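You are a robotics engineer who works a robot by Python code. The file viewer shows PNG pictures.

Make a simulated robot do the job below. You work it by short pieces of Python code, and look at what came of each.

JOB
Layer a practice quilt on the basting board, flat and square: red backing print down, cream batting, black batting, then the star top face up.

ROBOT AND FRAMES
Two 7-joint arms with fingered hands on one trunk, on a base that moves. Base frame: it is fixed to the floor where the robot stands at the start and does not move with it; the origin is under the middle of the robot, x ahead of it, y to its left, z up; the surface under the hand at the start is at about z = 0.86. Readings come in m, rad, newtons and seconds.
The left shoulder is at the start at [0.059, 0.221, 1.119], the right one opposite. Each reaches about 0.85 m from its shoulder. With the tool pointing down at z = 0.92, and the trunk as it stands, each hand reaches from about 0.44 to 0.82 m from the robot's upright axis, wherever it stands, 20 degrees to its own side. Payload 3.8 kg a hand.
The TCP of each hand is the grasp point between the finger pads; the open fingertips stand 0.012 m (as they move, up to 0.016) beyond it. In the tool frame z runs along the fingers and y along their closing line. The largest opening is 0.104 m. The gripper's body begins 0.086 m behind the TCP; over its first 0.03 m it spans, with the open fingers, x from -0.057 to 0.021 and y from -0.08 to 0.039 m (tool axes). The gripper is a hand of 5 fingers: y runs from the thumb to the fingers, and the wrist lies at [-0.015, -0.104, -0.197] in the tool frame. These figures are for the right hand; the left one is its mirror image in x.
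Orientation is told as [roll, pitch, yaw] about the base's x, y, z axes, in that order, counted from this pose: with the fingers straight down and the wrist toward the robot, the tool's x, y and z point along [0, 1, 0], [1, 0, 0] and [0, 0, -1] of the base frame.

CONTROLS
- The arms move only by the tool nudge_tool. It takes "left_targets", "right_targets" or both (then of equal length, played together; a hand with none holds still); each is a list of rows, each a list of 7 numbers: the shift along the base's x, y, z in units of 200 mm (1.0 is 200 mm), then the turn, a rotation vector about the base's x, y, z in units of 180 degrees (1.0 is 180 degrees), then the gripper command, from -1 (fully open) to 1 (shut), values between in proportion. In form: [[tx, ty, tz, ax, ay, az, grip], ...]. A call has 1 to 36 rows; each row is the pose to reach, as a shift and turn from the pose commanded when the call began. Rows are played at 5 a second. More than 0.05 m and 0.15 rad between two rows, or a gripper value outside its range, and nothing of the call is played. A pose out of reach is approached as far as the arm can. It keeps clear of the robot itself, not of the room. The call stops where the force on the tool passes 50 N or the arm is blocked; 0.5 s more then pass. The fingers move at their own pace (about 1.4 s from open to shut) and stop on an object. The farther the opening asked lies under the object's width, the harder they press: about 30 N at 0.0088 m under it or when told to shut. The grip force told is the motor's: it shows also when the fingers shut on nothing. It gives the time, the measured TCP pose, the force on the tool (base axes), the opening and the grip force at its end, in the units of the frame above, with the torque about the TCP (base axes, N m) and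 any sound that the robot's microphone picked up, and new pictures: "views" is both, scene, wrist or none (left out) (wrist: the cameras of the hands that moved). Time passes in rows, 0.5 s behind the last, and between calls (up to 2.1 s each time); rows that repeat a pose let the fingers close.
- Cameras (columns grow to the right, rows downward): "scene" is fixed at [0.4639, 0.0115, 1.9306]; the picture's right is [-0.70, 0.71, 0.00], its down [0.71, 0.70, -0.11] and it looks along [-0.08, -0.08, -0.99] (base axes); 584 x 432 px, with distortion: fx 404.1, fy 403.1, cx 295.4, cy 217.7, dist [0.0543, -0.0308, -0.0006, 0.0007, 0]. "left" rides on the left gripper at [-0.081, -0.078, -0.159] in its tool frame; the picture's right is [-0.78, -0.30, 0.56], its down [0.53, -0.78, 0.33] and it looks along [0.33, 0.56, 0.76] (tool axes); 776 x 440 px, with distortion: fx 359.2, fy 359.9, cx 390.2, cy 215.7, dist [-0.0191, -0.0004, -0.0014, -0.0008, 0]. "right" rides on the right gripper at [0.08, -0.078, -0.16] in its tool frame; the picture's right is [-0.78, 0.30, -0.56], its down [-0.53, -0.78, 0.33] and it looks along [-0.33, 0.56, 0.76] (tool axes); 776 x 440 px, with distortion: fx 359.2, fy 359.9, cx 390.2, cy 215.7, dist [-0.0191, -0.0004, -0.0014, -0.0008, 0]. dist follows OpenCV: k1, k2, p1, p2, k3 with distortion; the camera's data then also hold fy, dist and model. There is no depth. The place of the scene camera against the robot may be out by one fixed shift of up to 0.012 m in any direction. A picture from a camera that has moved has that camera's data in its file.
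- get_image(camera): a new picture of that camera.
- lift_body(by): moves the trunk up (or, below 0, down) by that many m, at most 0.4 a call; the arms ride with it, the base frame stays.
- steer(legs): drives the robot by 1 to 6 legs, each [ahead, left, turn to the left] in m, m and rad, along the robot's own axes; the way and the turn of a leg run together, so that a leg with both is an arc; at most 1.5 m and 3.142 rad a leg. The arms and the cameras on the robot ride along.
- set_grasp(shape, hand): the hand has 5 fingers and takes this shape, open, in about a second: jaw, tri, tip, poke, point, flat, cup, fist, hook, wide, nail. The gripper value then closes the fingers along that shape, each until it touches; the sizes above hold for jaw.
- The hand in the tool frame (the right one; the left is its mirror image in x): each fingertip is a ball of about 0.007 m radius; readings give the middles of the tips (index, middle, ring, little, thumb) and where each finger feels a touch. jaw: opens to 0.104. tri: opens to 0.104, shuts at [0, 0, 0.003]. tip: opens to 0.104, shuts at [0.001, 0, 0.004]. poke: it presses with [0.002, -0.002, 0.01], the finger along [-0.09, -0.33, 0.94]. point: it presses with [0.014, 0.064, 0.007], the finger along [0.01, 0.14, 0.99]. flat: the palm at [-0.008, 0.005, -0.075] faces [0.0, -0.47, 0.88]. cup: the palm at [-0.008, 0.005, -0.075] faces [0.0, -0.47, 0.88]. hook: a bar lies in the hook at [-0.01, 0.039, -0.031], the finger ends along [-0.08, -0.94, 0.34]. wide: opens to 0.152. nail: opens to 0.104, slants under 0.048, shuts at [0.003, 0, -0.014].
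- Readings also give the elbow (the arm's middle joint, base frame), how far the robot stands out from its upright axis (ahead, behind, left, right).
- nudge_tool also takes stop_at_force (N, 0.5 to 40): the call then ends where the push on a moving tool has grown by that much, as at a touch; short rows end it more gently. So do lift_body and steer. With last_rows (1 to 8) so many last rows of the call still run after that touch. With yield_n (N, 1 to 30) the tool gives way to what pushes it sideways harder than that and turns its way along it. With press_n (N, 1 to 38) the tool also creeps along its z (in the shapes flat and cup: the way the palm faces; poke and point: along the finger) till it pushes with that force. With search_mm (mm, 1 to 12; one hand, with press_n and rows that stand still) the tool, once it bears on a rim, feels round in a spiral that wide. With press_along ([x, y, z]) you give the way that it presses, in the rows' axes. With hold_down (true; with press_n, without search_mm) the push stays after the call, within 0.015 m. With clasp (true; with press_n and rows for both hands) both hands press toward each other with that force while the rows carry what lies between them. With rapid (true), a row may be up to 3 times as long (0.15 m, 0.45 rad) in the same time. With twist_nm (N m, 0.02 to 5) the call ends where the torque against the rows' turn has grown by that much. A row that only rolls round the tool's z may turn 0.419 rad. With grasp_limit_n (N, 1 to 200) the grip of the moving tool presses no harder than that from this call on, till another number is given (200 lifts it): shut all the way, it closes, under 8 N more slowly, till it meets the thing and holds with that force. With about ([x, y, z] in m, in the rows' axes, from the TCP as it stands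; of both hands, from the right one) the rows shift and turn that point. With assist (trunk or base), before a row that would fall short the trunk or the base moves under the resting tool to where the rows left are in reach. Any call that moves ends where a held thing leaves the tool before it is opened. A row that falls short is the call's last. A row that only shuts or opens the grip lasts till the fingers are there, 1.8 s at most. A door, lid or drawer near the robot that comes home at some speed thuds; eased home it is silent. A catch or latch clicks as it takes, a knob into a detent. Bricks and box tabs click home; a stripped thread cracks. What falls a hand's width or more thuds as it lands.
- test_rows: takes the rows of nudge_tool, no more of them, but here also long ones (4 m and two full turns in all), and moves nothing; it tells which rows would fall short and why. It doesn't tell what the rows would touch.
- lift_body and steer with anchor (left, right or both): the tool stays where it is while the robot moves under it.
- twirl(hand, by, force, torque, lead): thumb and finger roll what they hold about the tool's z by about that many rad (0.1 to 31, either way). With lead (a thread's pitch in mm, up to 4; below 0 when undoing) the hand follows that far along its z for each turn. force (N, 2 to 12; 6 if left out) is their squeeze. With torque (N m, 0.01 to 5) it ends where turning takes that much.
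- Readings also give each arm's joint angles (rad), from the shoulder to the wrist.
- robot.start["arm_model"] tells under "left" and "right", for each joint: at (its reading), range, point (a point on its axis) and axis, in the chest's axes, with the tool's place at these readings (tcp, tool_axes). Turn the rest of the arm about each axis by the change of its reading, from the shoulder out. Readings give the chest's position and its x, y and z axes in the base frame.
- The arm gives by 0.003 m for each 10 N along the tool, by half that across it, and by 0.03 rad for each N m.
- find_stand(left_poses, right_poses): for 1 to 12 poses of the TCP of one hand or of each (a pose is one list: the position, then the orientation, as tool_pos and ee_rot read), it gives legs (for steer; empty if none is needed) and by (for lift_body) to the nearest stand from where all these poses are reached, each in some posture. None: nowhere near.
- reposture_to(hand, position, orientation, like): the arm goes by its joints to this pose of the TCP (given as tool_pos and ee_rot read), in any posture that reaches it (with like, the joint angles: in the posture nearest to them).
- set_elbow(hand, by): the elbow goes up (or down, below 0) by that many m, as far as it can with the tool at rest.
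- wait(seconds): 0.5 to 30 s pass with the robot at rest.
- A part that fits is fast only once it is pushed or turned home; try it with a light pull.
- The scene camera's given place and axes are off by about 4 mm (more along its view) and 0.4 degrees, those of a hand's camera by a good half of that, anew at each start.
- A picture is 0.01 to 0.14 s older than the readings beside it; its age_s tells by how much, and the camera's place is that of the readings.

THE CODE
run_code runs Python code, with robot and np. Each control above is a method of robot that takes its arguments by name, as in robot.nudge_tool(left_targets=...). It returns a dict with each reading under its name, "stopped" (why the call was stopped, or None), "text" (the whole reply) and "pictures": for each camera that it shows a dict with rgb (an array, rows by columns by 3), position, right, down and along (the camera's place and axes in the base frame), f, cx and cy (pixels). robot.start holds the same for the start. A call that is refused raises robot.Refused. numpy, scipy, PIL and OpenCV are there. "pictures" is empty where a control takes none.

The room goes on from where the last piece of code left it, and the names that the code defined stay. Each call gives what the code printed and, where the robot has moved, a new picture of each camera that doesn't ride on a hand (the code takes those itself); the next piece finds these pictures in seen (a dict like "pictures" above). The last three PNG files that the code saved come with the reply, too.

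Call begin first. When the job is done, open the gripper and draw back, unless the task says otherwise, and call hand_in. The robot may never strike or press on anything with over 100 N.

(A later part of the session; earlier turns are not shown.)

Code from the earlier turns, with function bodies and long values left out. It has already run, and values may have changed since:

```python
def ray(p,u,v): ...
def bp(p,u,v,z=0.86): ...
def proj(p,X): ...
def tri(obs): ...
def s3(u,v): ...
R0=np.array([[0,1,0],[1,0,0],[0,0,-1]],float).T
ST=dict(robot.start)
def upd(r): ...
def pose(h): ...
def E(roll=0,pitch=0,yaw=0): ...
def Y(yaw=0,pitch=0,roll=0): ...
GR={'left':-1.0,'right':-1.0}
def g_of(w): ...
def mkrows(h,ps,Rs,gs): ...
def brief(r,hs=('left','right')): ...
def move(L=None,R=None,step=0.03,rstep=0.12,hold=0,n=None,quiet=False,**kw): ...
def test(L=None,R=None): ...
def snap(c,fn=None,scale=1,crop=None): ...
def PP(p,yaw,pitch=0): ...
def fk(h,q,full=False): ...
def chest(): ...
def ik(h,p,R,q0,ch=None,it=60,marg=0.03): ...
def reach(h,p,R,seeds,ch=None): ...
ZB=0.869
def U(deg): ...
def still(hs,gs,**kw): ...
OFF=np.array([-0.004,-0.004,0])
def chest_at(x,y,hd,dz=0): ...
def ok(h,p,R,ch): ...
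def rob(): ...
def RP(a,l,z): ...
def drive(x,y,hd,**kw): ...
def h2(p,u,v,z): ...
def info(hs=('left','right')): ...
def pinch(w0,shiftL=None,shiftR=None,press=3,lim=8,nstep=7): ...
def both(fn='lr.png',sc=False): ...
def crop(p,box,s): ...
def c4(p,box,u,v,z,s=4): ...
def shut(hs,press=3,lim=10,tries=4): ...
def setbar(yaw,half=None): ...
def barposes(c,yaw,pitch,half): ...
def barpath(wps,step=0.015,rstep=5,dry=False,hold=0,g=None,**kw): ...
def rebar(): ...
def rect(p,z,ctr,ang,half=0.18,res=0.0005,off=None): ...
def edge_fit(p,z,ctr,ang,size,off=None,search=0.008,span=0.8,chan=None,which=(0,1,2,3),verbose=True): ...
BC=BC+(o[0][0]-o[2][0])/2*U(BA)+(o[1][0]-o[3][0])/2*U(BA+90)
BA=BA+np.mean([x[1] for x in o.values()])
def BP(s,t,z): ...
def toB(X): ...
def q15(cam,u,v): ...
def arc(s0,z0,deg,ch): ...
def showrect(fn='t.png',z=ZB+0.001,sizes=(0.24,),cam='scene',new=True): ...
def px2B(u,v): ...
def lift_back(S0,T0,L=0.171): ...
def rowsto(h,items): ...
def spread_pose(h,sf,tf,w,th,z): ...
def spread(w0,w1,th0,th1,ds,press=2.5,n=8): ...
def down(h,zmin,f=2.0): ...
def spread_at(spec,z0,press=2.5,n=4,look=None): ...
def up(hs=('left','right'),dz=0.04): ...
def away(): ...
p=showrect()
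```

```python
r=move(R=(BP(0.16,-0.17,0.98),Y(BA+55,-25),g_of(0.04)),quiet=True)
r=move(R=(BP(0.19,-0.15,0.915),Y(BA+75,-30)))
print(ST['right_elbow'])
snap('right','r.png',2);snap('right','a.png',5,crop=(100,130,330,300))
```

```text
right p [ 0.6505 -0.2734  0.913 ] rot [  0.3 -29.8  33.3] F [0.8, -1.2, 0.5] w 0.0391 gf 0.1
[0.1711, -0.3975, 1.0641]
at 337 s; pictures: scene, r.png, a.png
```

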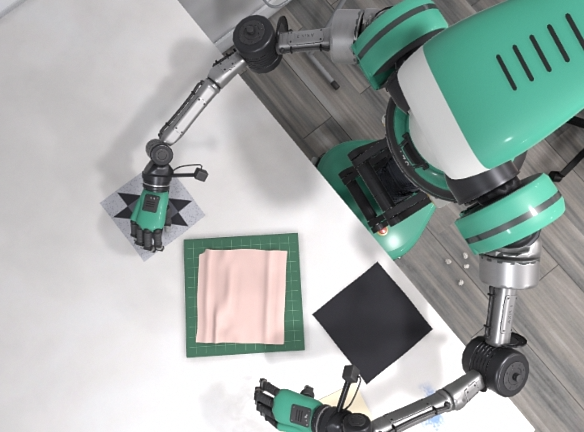

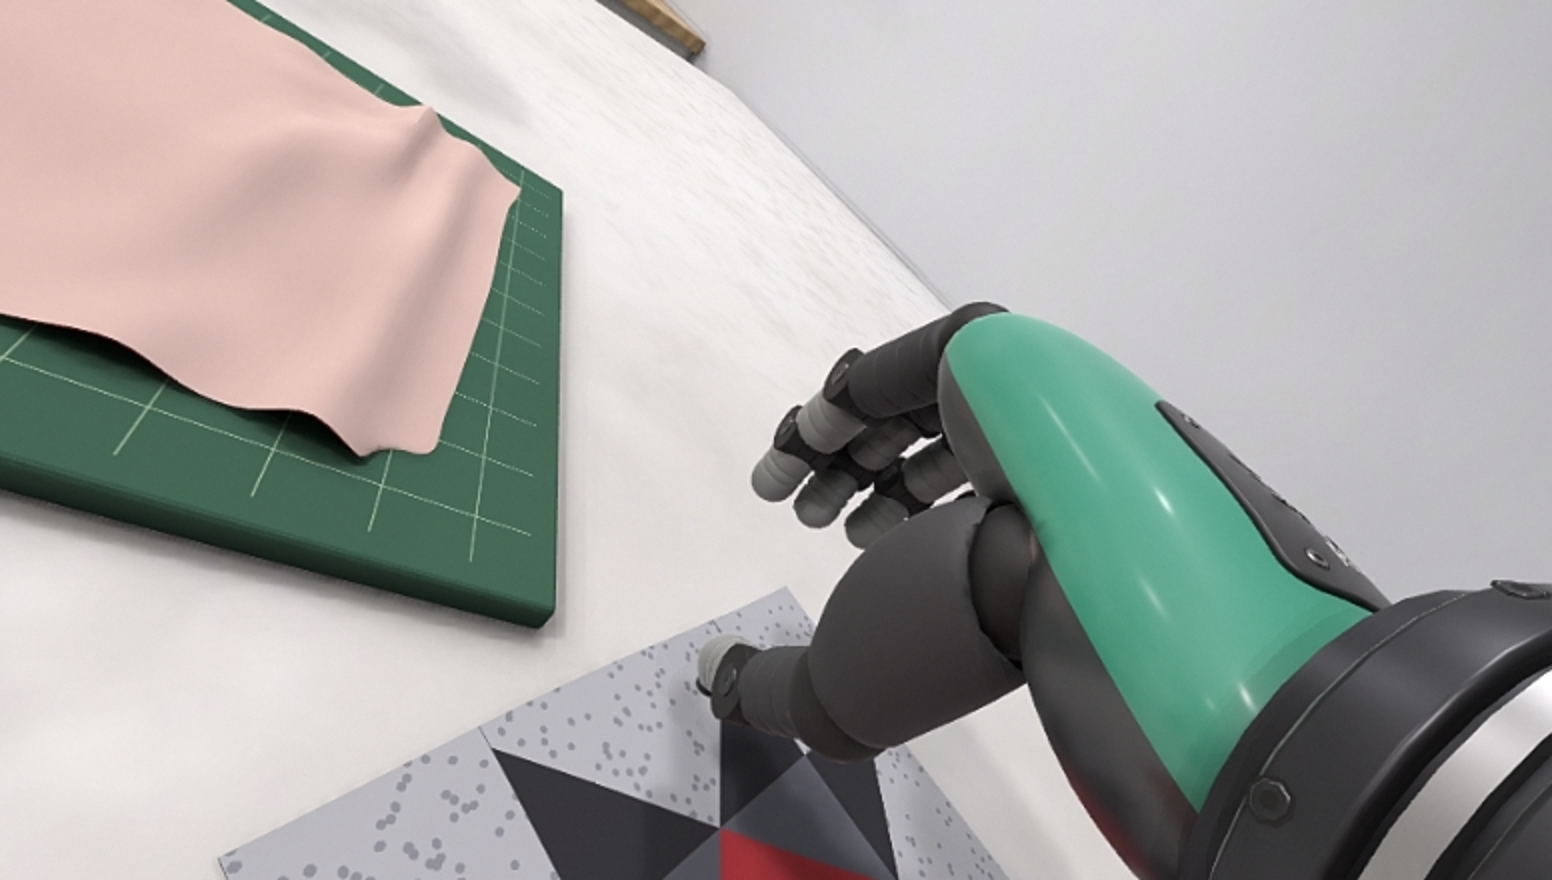

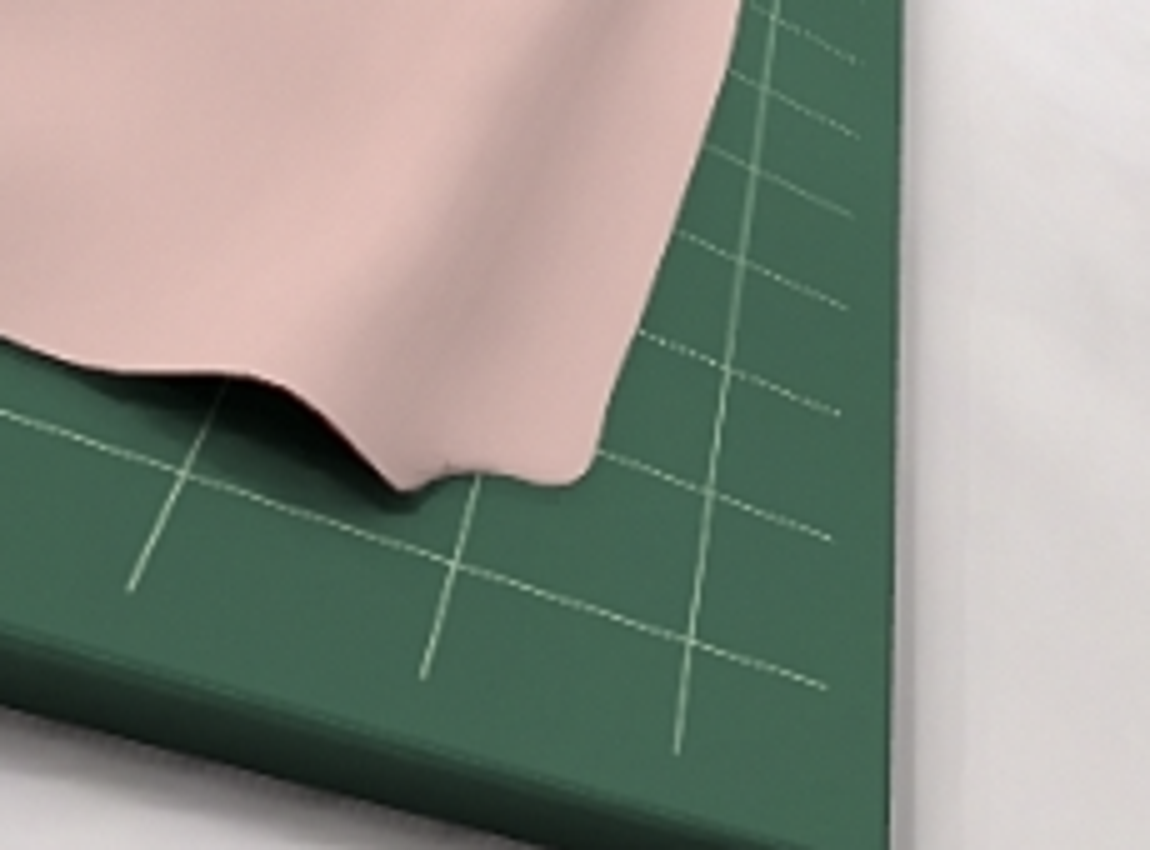

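```python
def slide(spec,press=2.0,step=0.005,hold=0):
    """spec: hand -> (ds,dt,dyaw)"""
    n=max(2,max(int(np.ceil(max(np.hypot(v[0],v[1])/step,abs(v[2])/1.5))) for v in spec.values()))
    a_={}
    for h,v in spec.items():
        d=v[0]*U(BA)+v[1]*U(BA+90)
        a_[h+'_targets']=[list(d*min(1,i/n)/0.2)+[0,0,v[2]/180*min(1,i/n),GR[h]] for i in range(1,n+1+hold)]
    r=upd(robot.nudge_tool(**a_,**({'press_n':press} if press else {}))); brief(r,spec.keys()); return r
r=move(R=(BP(0.14,-0.15,0.97),Y(BA+45,-15)),quiet=True)
r=move(R=(BP(0.02,-0.055,0.93),Y(BA+5),-1),hold=2,quiet=True)
r=move(R=(BP(0.02,-0.055,0.887),Y(BA+5)),step=0.01,quiet=True)
down('right',0.877)
slide({'right':(0.0,-0.068,0)})
showrect('a.png'); snap('right','r.png',2); snap('left','l.png',2)
```

```text
STOPPED: stopped in row 7 (right hand): the force on the tool changed by as much as was asked; the commanded pose now lies on the row's line, as far along as the tool got
right p [ 0.5877 -0.0883  0.8814] rot [  0.   -0.5 -36.8] F [0.0, 0.2, 2.0] w 0.0968 gf 0.0
right p [ 0.5438 -0.1404  0.8812] rot [  0.1  -0.5 -36.8] F [0.2, 0.4, 2.4] w 0.0963 gf 0.0
at 350 s; pictures: scene, a.png, r.png, l.png
```

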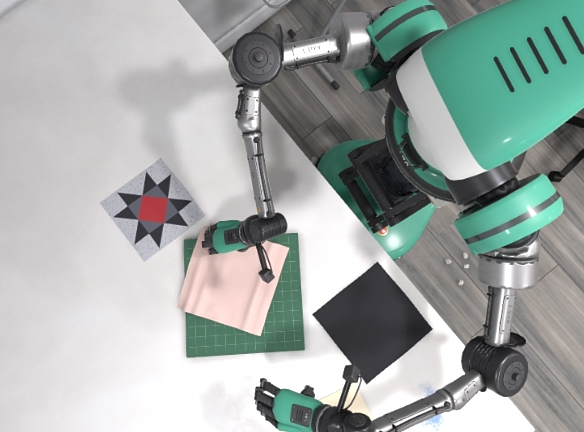

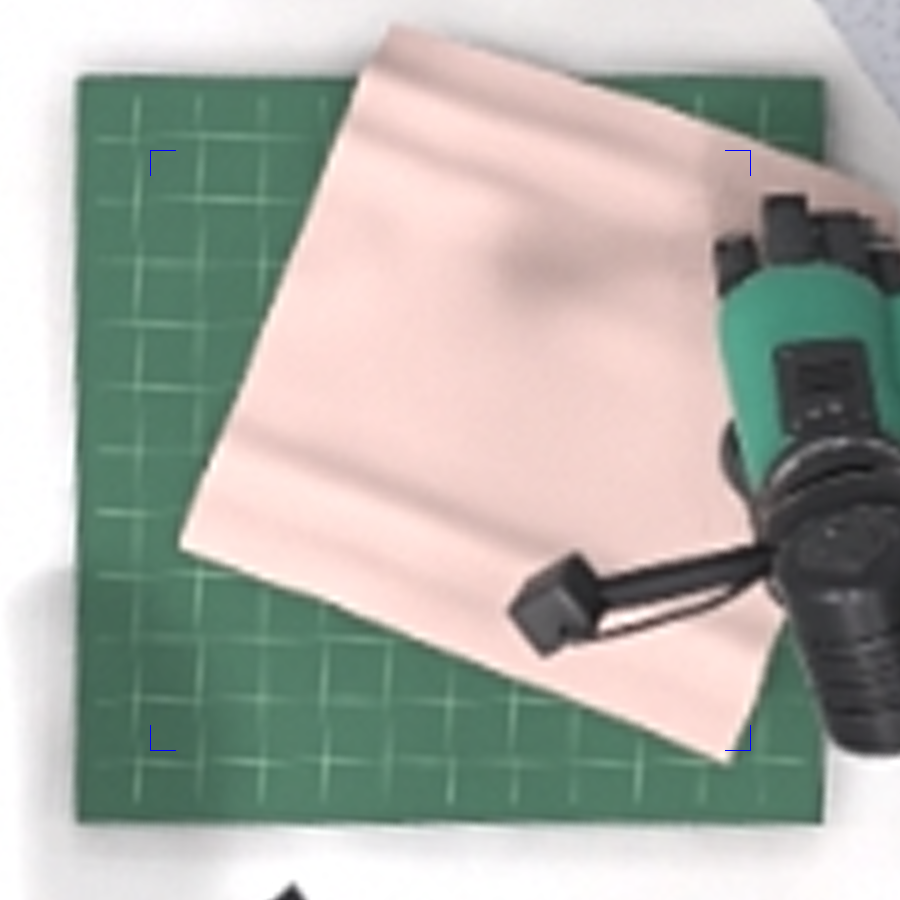

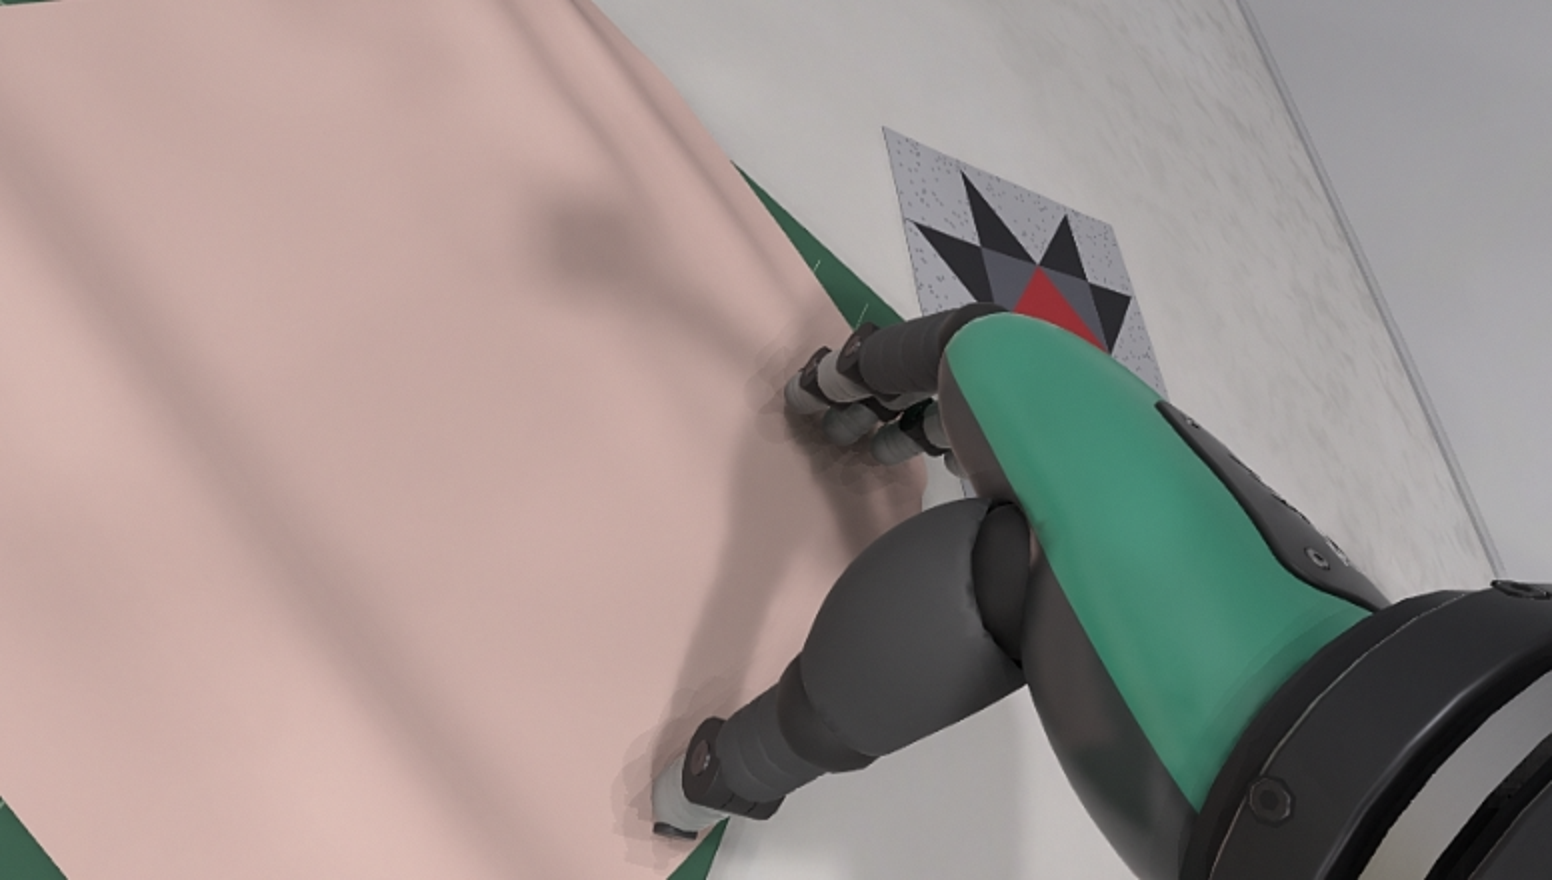

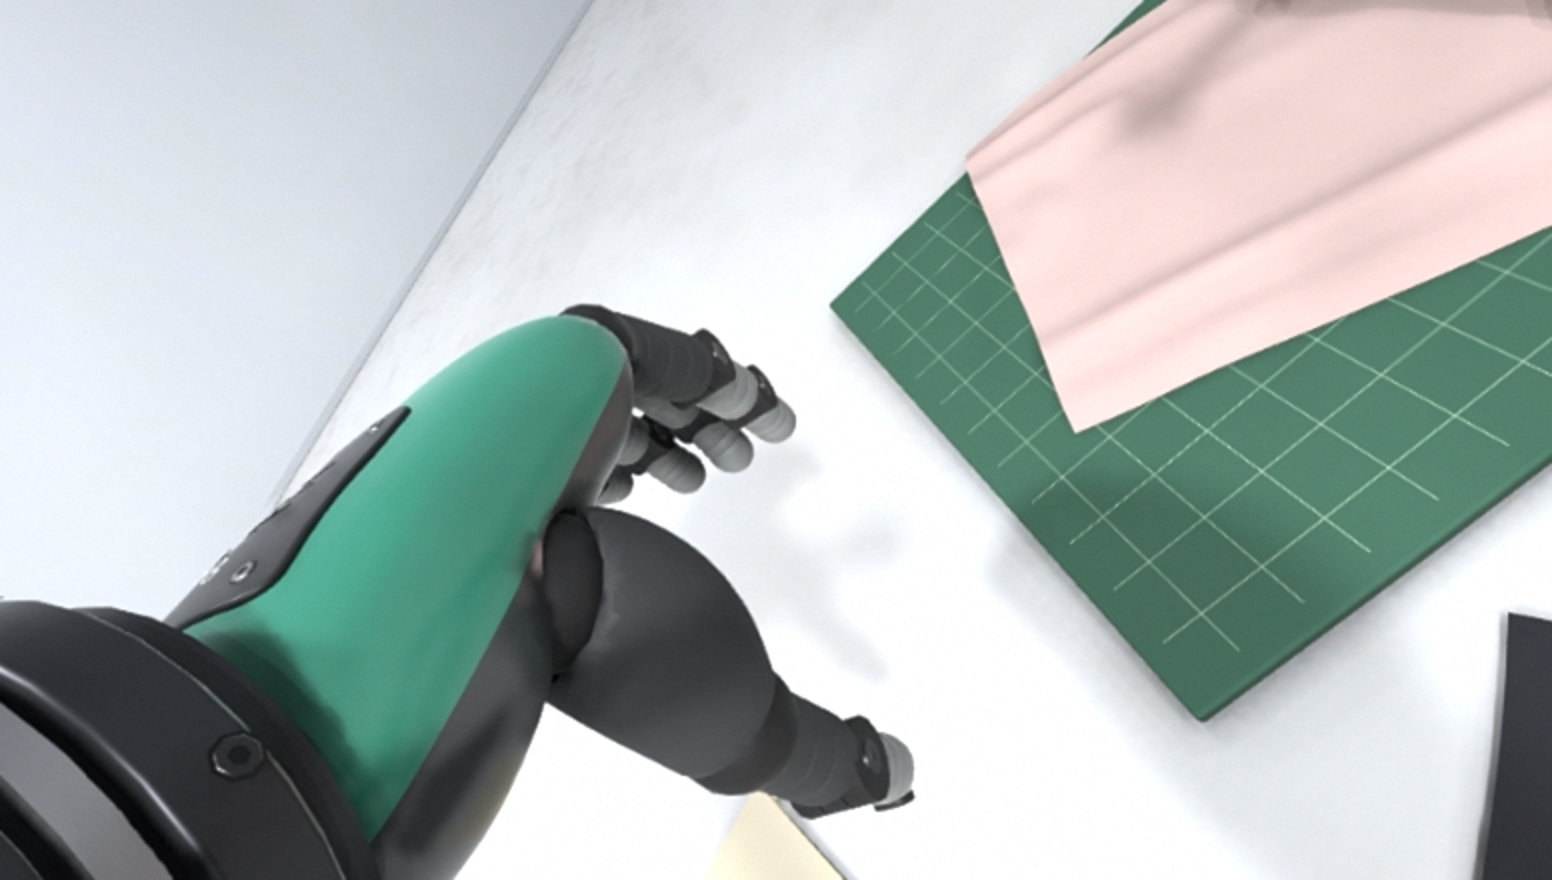

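```python
up(['right'],0.06)
r=move(R=(BP(0.14,-0.22,0.97),Y(BA+55,-25),g_of(0.04)),quiet=True)
r=move(R=(BP(0.17,-0.22,0.912),Y(BA+70,-32)))
snap('right','r.png',2);snap('right','a.png',5,crop=(100,130,330,300)); showrect()
```

```text
right p [ 0.5885 -0.3133  0.9127] rot [  0.  -32.1  28.2] F [-0.6, 0.4, -0.5] w 0.0408 gf 0.0
at 356 s; pictures: scene, r.png, a.png, t.png
```

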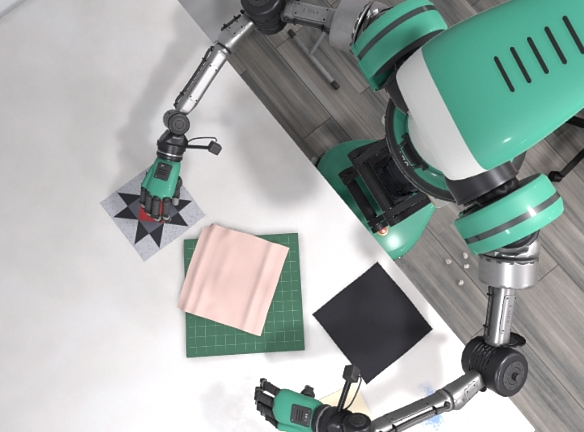

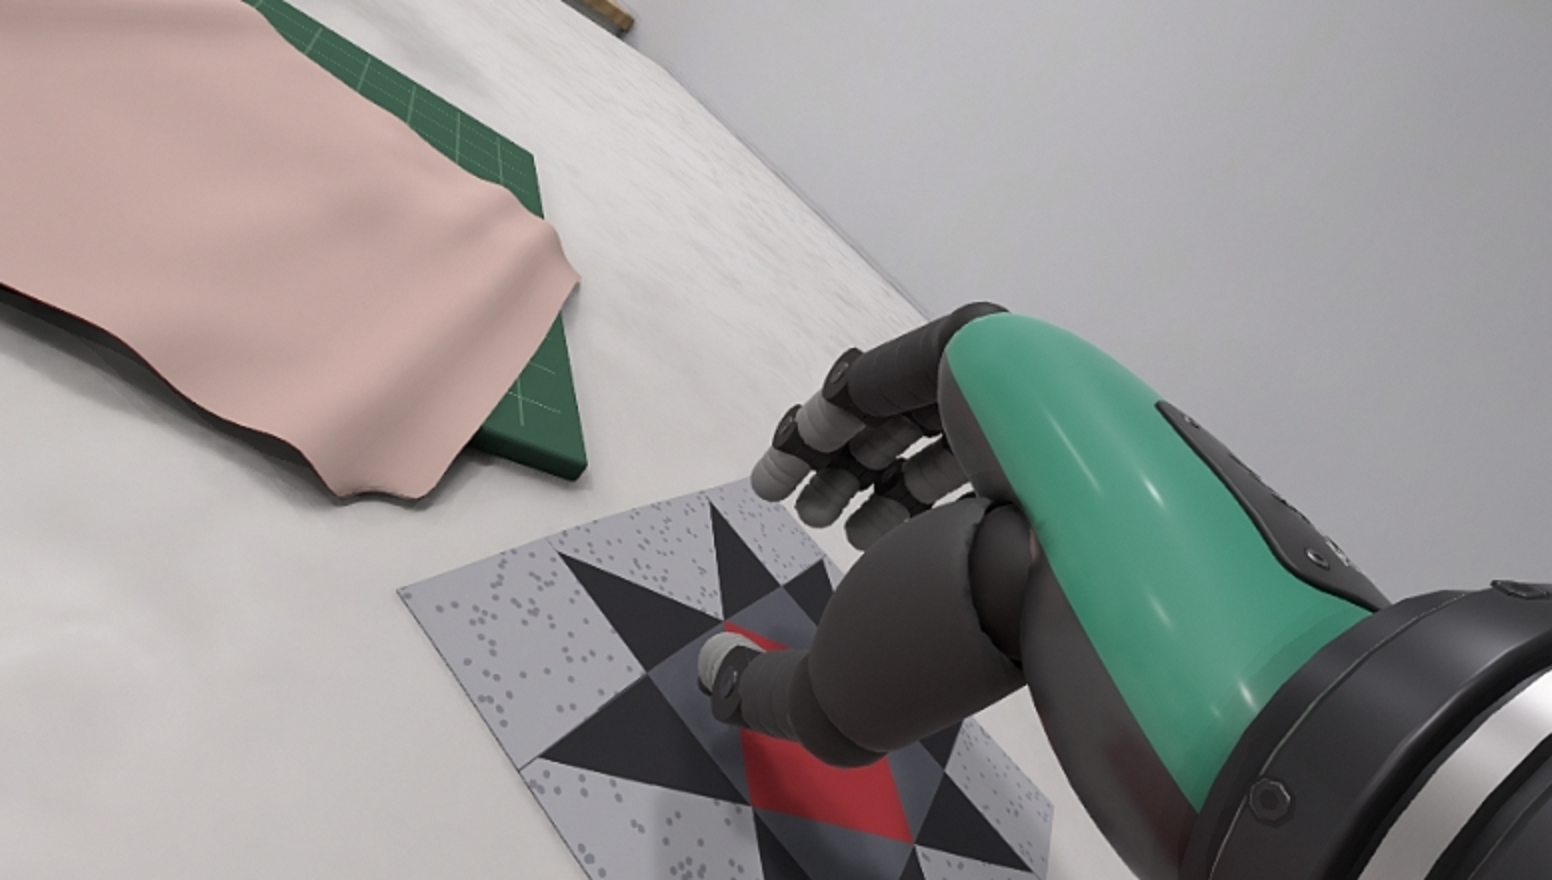

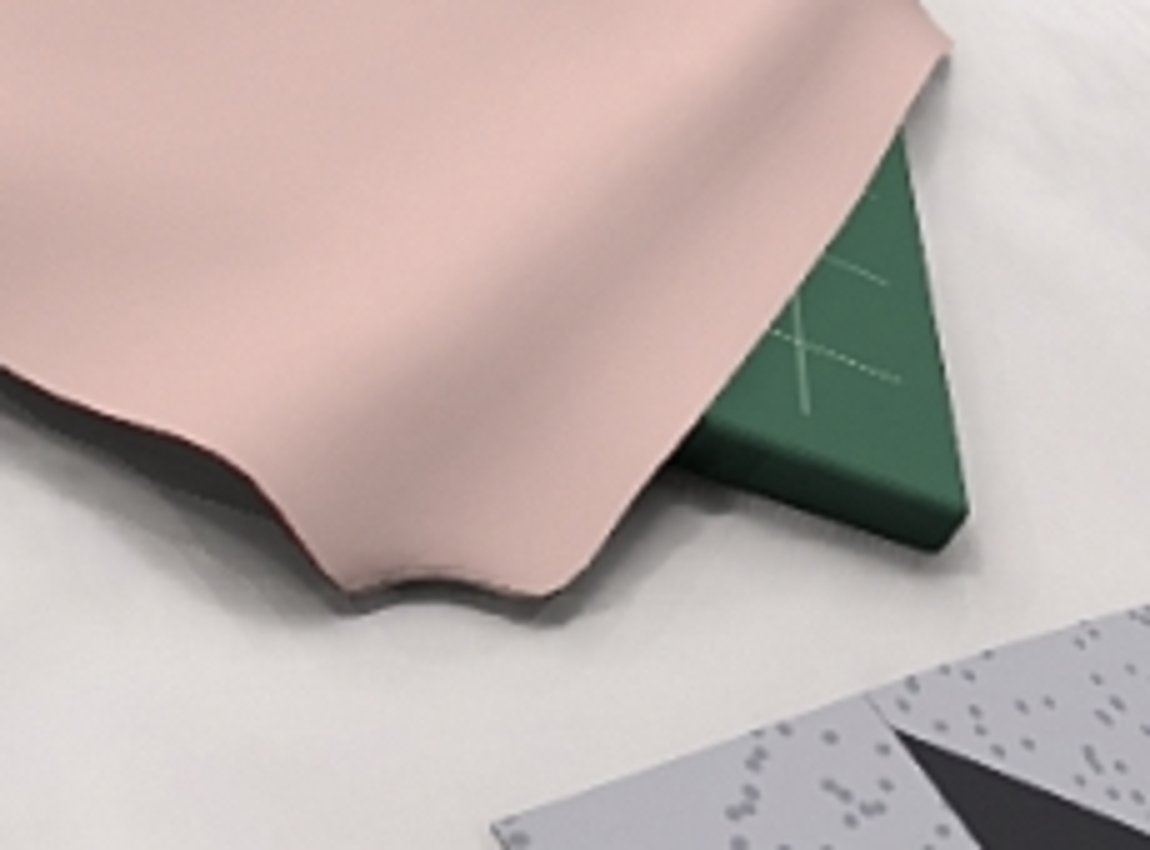

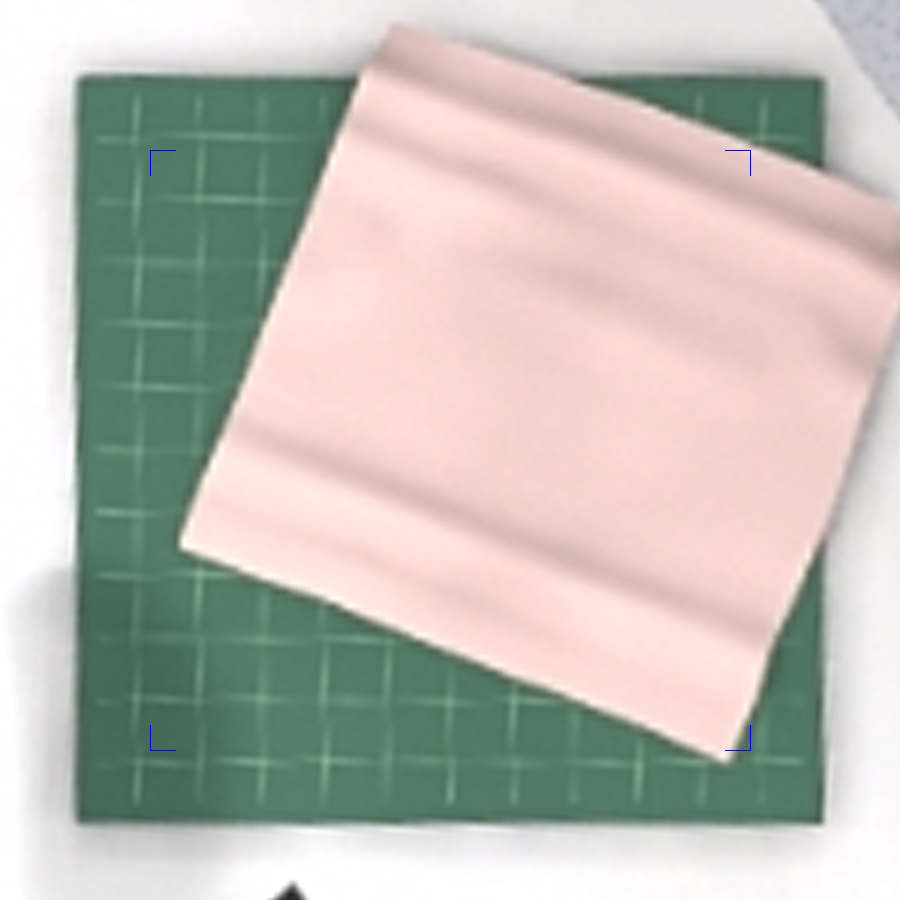

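```python
def rot2(v,deg):
    c,s=np.cos(np.radians(deg)),np.sin(np.radians(deg)); return np.array([c*v[0]-s*v[1],s*v[0]+c*v[1]])
def rigid_slide(cur,tgt,pts,yaws,z0,w=0.012,press=2.0,pitch=0,step=0.004,lift=True):
    """cur,tgt=(s,t,ang) ; pts: hand->(a,b) in cloth frame; yaws: hand->start yaw rel. board"""
    k={'left':'L','right':'R'}
    def at(h,f,z):
        c=np.array(cur[:2])+(np.array(tgt[:2])-np.array(cur[:2]))*f; an=cur[2]+(tgt[2]-cur[2])*f
        p=c+rot2(pts[h],an)
        return BP(p[0],p[1],z),Y(BA+yaws[h]+an-cur[2],pitch)
    move(**{k[h]:at(h,0,z0+0.04)+(g_of(w),) for h in pts},hold=1,quiet=True)
    move(**{k[h]:at(h,0,z0+0.004) for h in pts},step=0.009,quiet=True)
    for h in pts: down(h,z0-0.006,2.0)
    n=int(min(34,max(3,max(np.linalg.norm(at(h,1,0)[0]-at(h,0,0)[0]) for h in pts)/step)))
    a_={}
    for h in pts:
        p0,R_=at(h,0,0)
        a_[h+'_targets']=[list((at(h,i/n,0)[0]-p0)/0.2)+list((at(h,i/n,0)[1]*R_.inv()).as_rotvec()/np.pi)+[GR[h]] for i in range(1,n+1)]
    r=upd(robot.nudge_tool(**a_,**({'press_n':press} if press else {}))); brief(r,pts.keys())
    if lift: up(pts.keys())
r=move(R=(BP(0.1,-0.2,0.97),Y(BA+45,-10)),quiet=True)
rigid_slide((0.0234,-0.043,-21.7),(0,0,0),{'left':(-0.01,0.09),'right':(-0.01,-0.075)},{'left':-35,'right':12},0.882)
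away(); p=showrect(); o=edge_fit(p,ZB+.001,BC,BA,0.24,off=OFF,search=0.014)
snap('right','r.png',2)
```

```text
STOPPED: stopped in row 4 (left hand): the force on the tool changed by as much as was asked; the commanded pose now lies on the row's line, as far along as the tool got
left p [ 0.6756 -0.035   0.8825] rot [ -0.1   0.2 -76.8] F [-1.0, 0.4, 1.2] w 0.0131 gf 0.1
STOPPED: stopped in row 5 (right hand): the force on the tool changed by as much as was asked; the commanded pose now lies on the row's line, as far along as the tool got
right p [ 0.5274 -0.109   0.8834] rot [ -0.2  -0.2 -30. ] F [-0.5, -0.4, 0.0] w 0.0114 gf 0.0
left p [0.6607 0.036  0.8833] rot [ -0.3  -0.3 -55.4] F [0.3, -0.5, 1.8] w 0.0136 gf 0.1
right p [ 0.5512 -0.0856  0.8823] rot [-0.2  0.  -8.5] F [-1.0, 0.1, 2.9] w 0.0122 gf 0.0
far dist 0.1163 tilt -0.40 sd 0.0006 n 41
left dist 0.1167 tilt -0.48 sd 0.0005 n 39
near dist 0.1079 tilt -1.38 sd 0.0004 n 40
right dist 0.1209 tilt -0.07 sd 0.0005 n 39
 centre s 0.0042 t -0.0021  size 0.2242 x 0.2376  angle -0.58
at 372 s; pictures: scene, t.png, r.png
```

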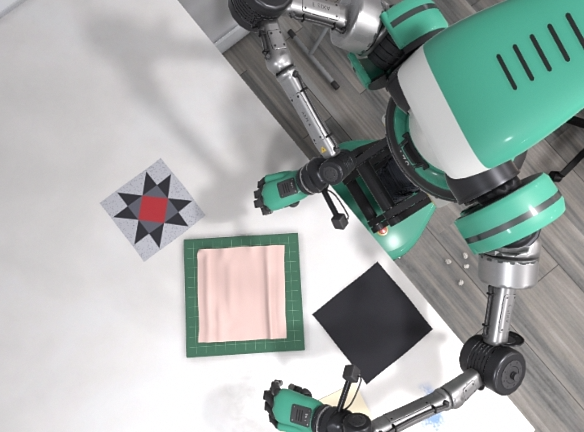

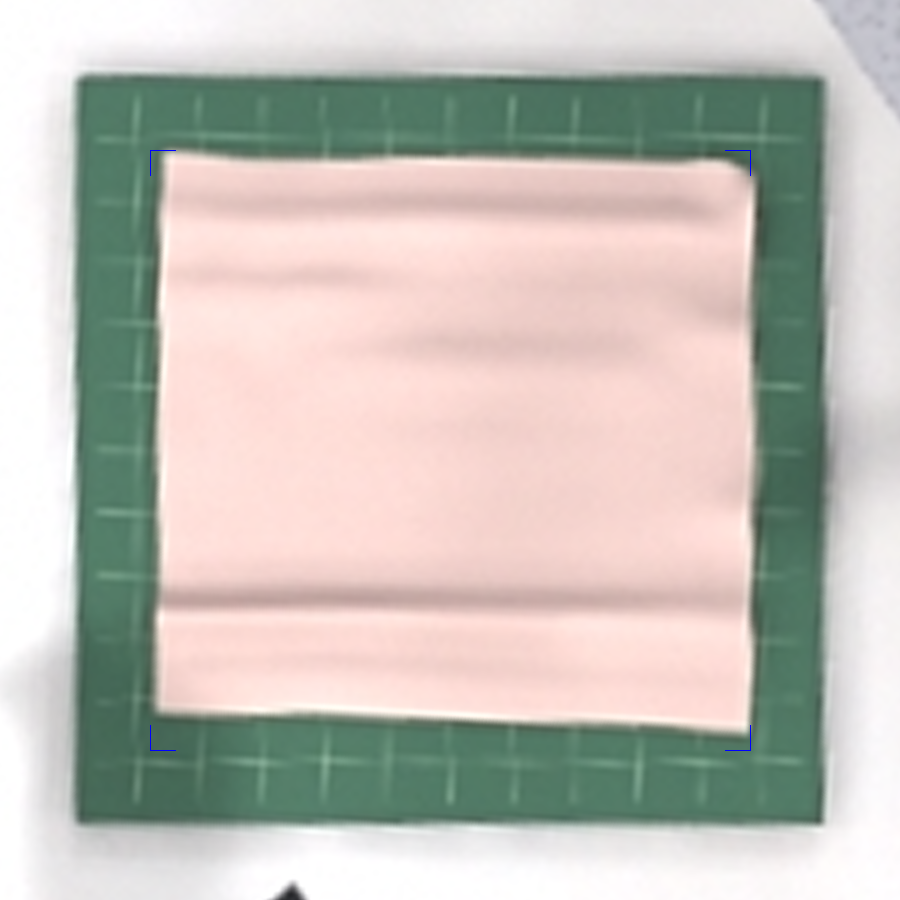

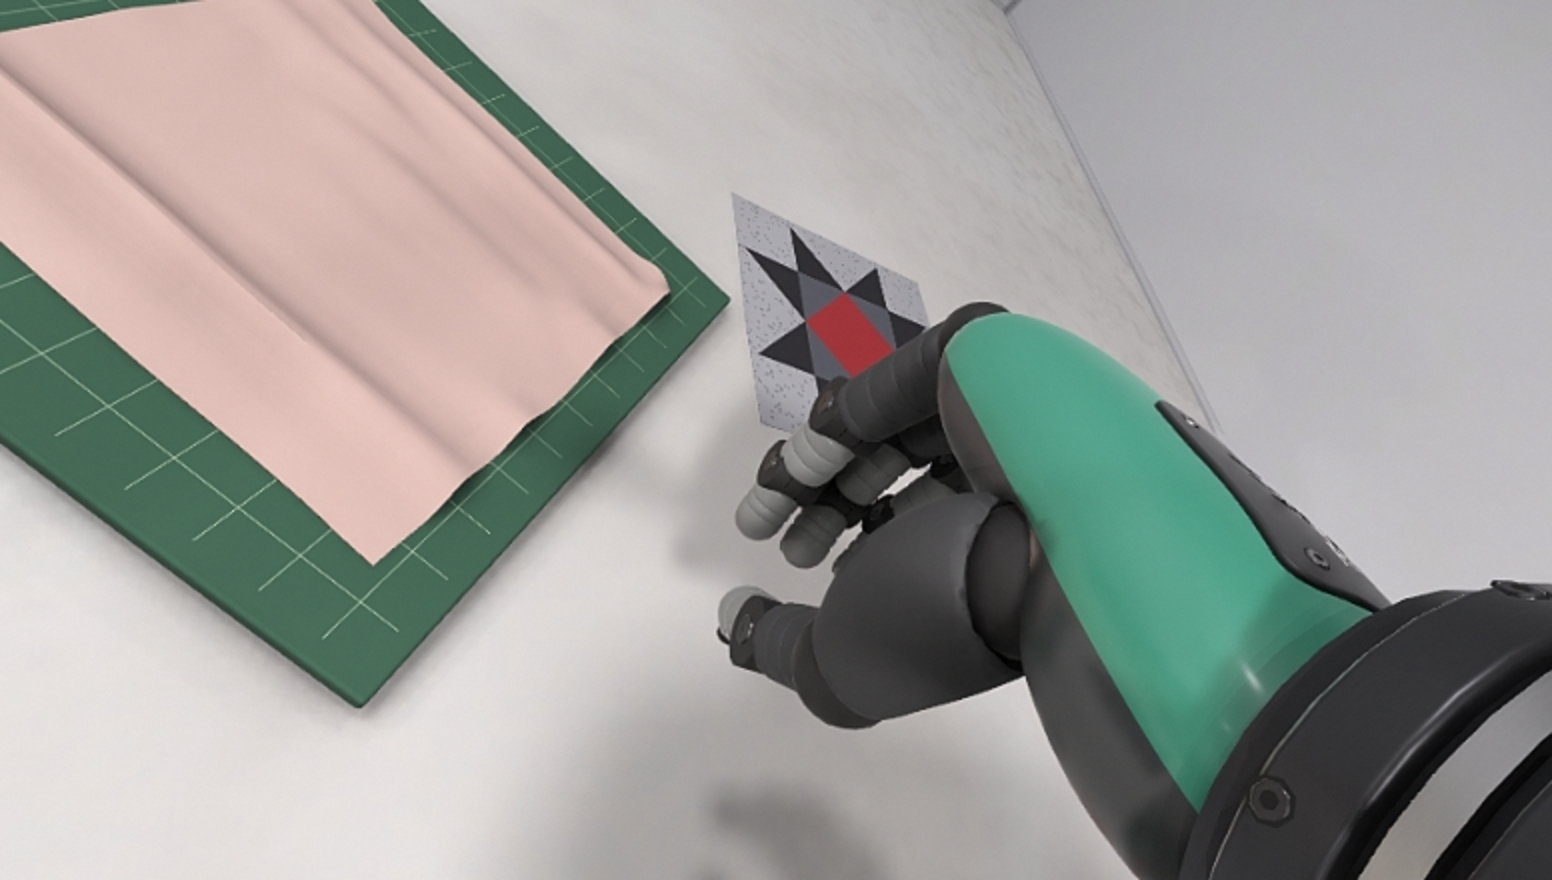

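```python
r=move(R=(BP(0.16,-0.17,0.98),Y(BA+55,-25),g_of(0.04)),quiet=True)
r=move(R=(BP(0.20,-0.15,0.912),Y(BA+80,-33)))
snap('right','r.png',2);snap('right','a.png',5,crop=(100,130,330,300))
```

```text
right p [ 0.6581 -0.279   0.913 ] rot [  0.  -32.8  38.4] F [0.2, 0.0, 0.6] w 0.0401 gf 0.2
at 376 s; pictures: scene, r.png, a.png
```

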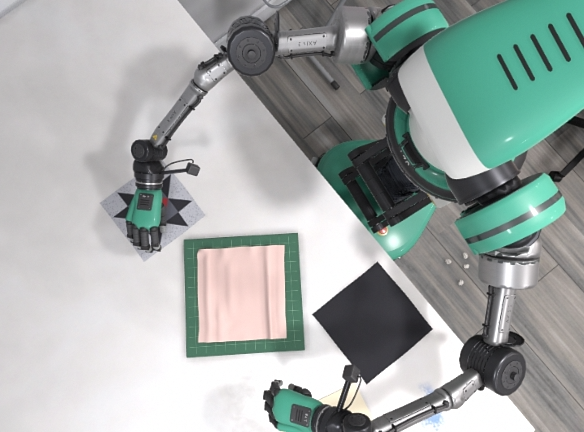

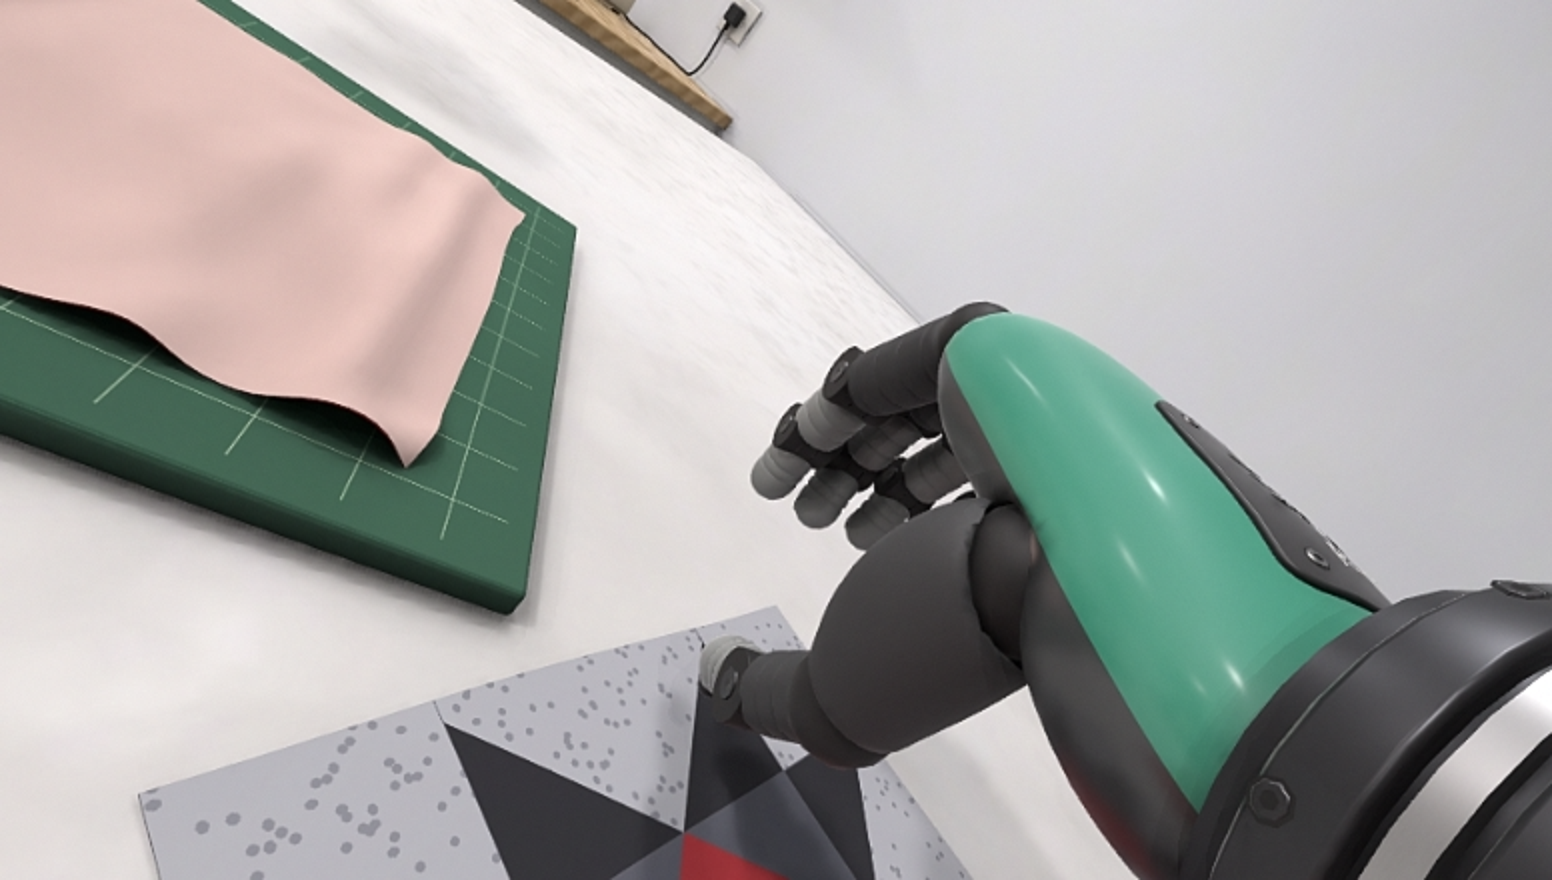

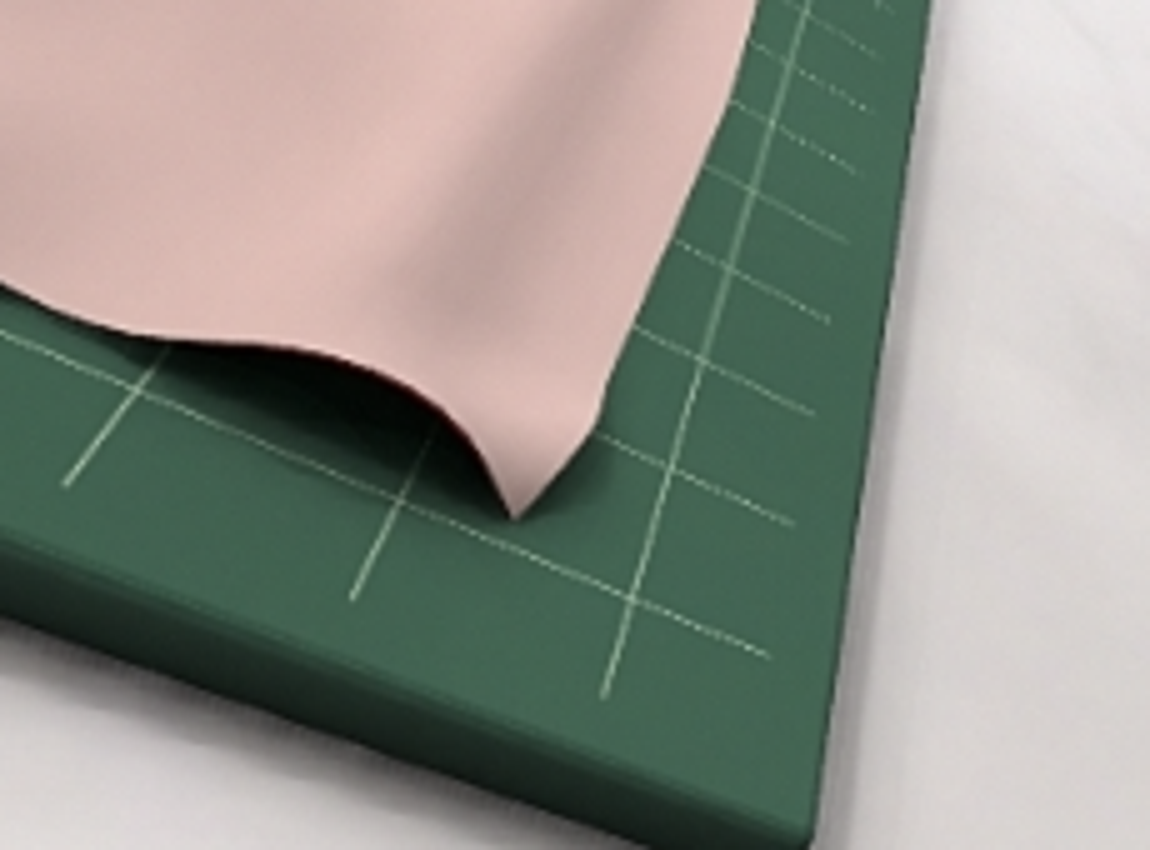

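```python
r=move(R=(BP(0.14,-0.15,0.96),Y(BA+40,-10),g_of(0.02)),quiet=True)
Rr=Y(BA,4)
def tip_world(h,i):
    p,R=pose(h); return p+R.as_matrix()@R0@np.array(ST[h+'_fingertips'][i])
r=move(R=(BP(0.085,-0.098,0.91),Rr),quiet=True)
print(toB(tip_world('right',0)),toB(tip_world('right',1)))
r=move(R=(BP(0.086,-0.099,0.897),Rr),step=0.005,quiet=True)
snap('right','a.png',3,crop=(250,130,550,380))
r=move(R=(BP(0.081,-0.094,0.8835),Rr),step=0.002)
down('right',0.877,2.5)
snap('right','b.png',3,crop=(250,130,550,380))
up(['right'],0.04)
snap('right','c.png',3,crop=(250,130,550,380))
```

```text
[ 0.1567 -0.1353  0.9533] [ 0.1689 -0.1474  0.9527]
Traceback (most recent call last):
  File "code64", line 10, in <module>
    r=move(R=(BP(0.081,-0.094,0.8835),Rr),step=0.002)
  File "code3", line 33, in move
    assert N+hold<=36,N
           ^^^^^^^^^^
AssertionError: 56
at 381 s; pictures: scene, a.png
```

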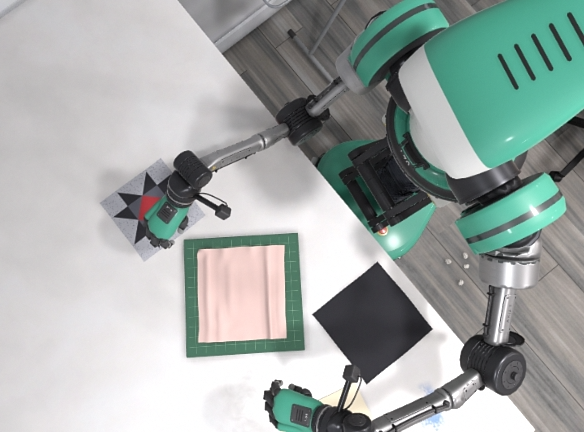

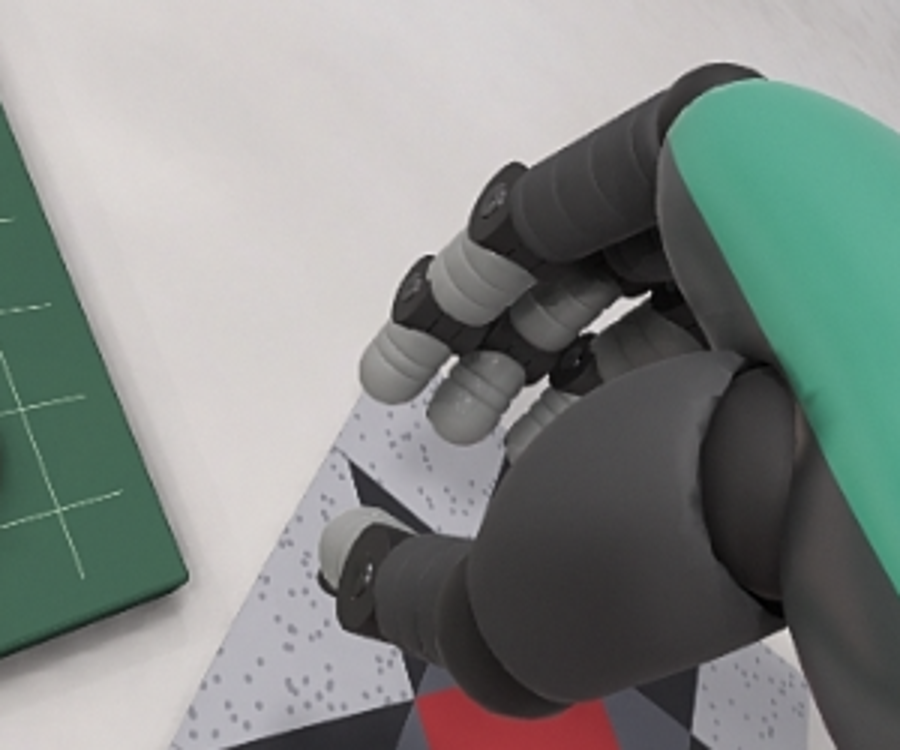

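```python
print(r['text'])
snap('scene','s.png',3)
```

```text
time_s: 380.9
left_tool_pos: [0.6699, 0.1809, 1.0004]
left_ee_rot: [0.005, -0.168, -0.939]
left_wrist_force: [0.1, -0.6, 0.2]
left_wrist_torque: [0.03, 0.01, -0.03]
left_grip_width: 0.0136
left_gripper_force: 0.1
left_shape: jaw
left_fingertips: [[-0.0061, 0.0128, 0.0038], [0.0115, 0.0135, 0.0035], [0.028, 0.0132, 0.0001], [0.0427, 0.0159, -0.0124], [-0.0004, -0.0144, 0.0033]]
left_joint angles: [1.169, 1.002, -0.648, 1.491, 1.518, -1.204, -0.391]
left_elbow: [0.322, 0.4343, 1.0622]
right_tool_pos: [0.6201, -0.247, 0.951]
right_ee_rot: [0.022, -0.228, 0.063]
right_wrist_force: [0.6, -0.6, -0.1]
right_wrist_torque: [-0.01, -0.01, 0.02]
right_grip_width: 0.0206
right_gripper_force: 0.1
right_shape: jaw
right_fingertips: [[0.0059, 0.0168, 0.0038], [-0.0112, 0.0166, 0.004], [-0.0281, 0.0175, -0.0002], [-0.0435, 0.0199, -0.0121], [0.0001, -0.0181, 0.0028]]
right_joint angles: [0.902, 0.023, -0.113, 1.508, -2.861, 1.384, 3.007]
right_elbow: [0.2025, -0.2391, 0.9372]
right hand out of reach, approached as far as the arm can: row 1 (row 1: joint 5, 7 at its end (1 is at the shoulder); short by 0.005 m and 0.035 rad)
right joints allow a turn about the tool's z of: [0.0, -1.396]
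trunk travel left (down, up): [-0.212, 0.244]
robot x, y, heading: [-0.0032, 0.047, -0.261]
stands out: [0.732, 0.349, 0.53, 0.333]
chest position: [0.011, 0.0451, 1.1395]
chest axes: [[0.9538, -0.2571, -0.1556], [0.2603, 0.9655, -0.0002], [0.1503, -0.0403, 0.9878]]
at 381 s; pictures: s.png
```

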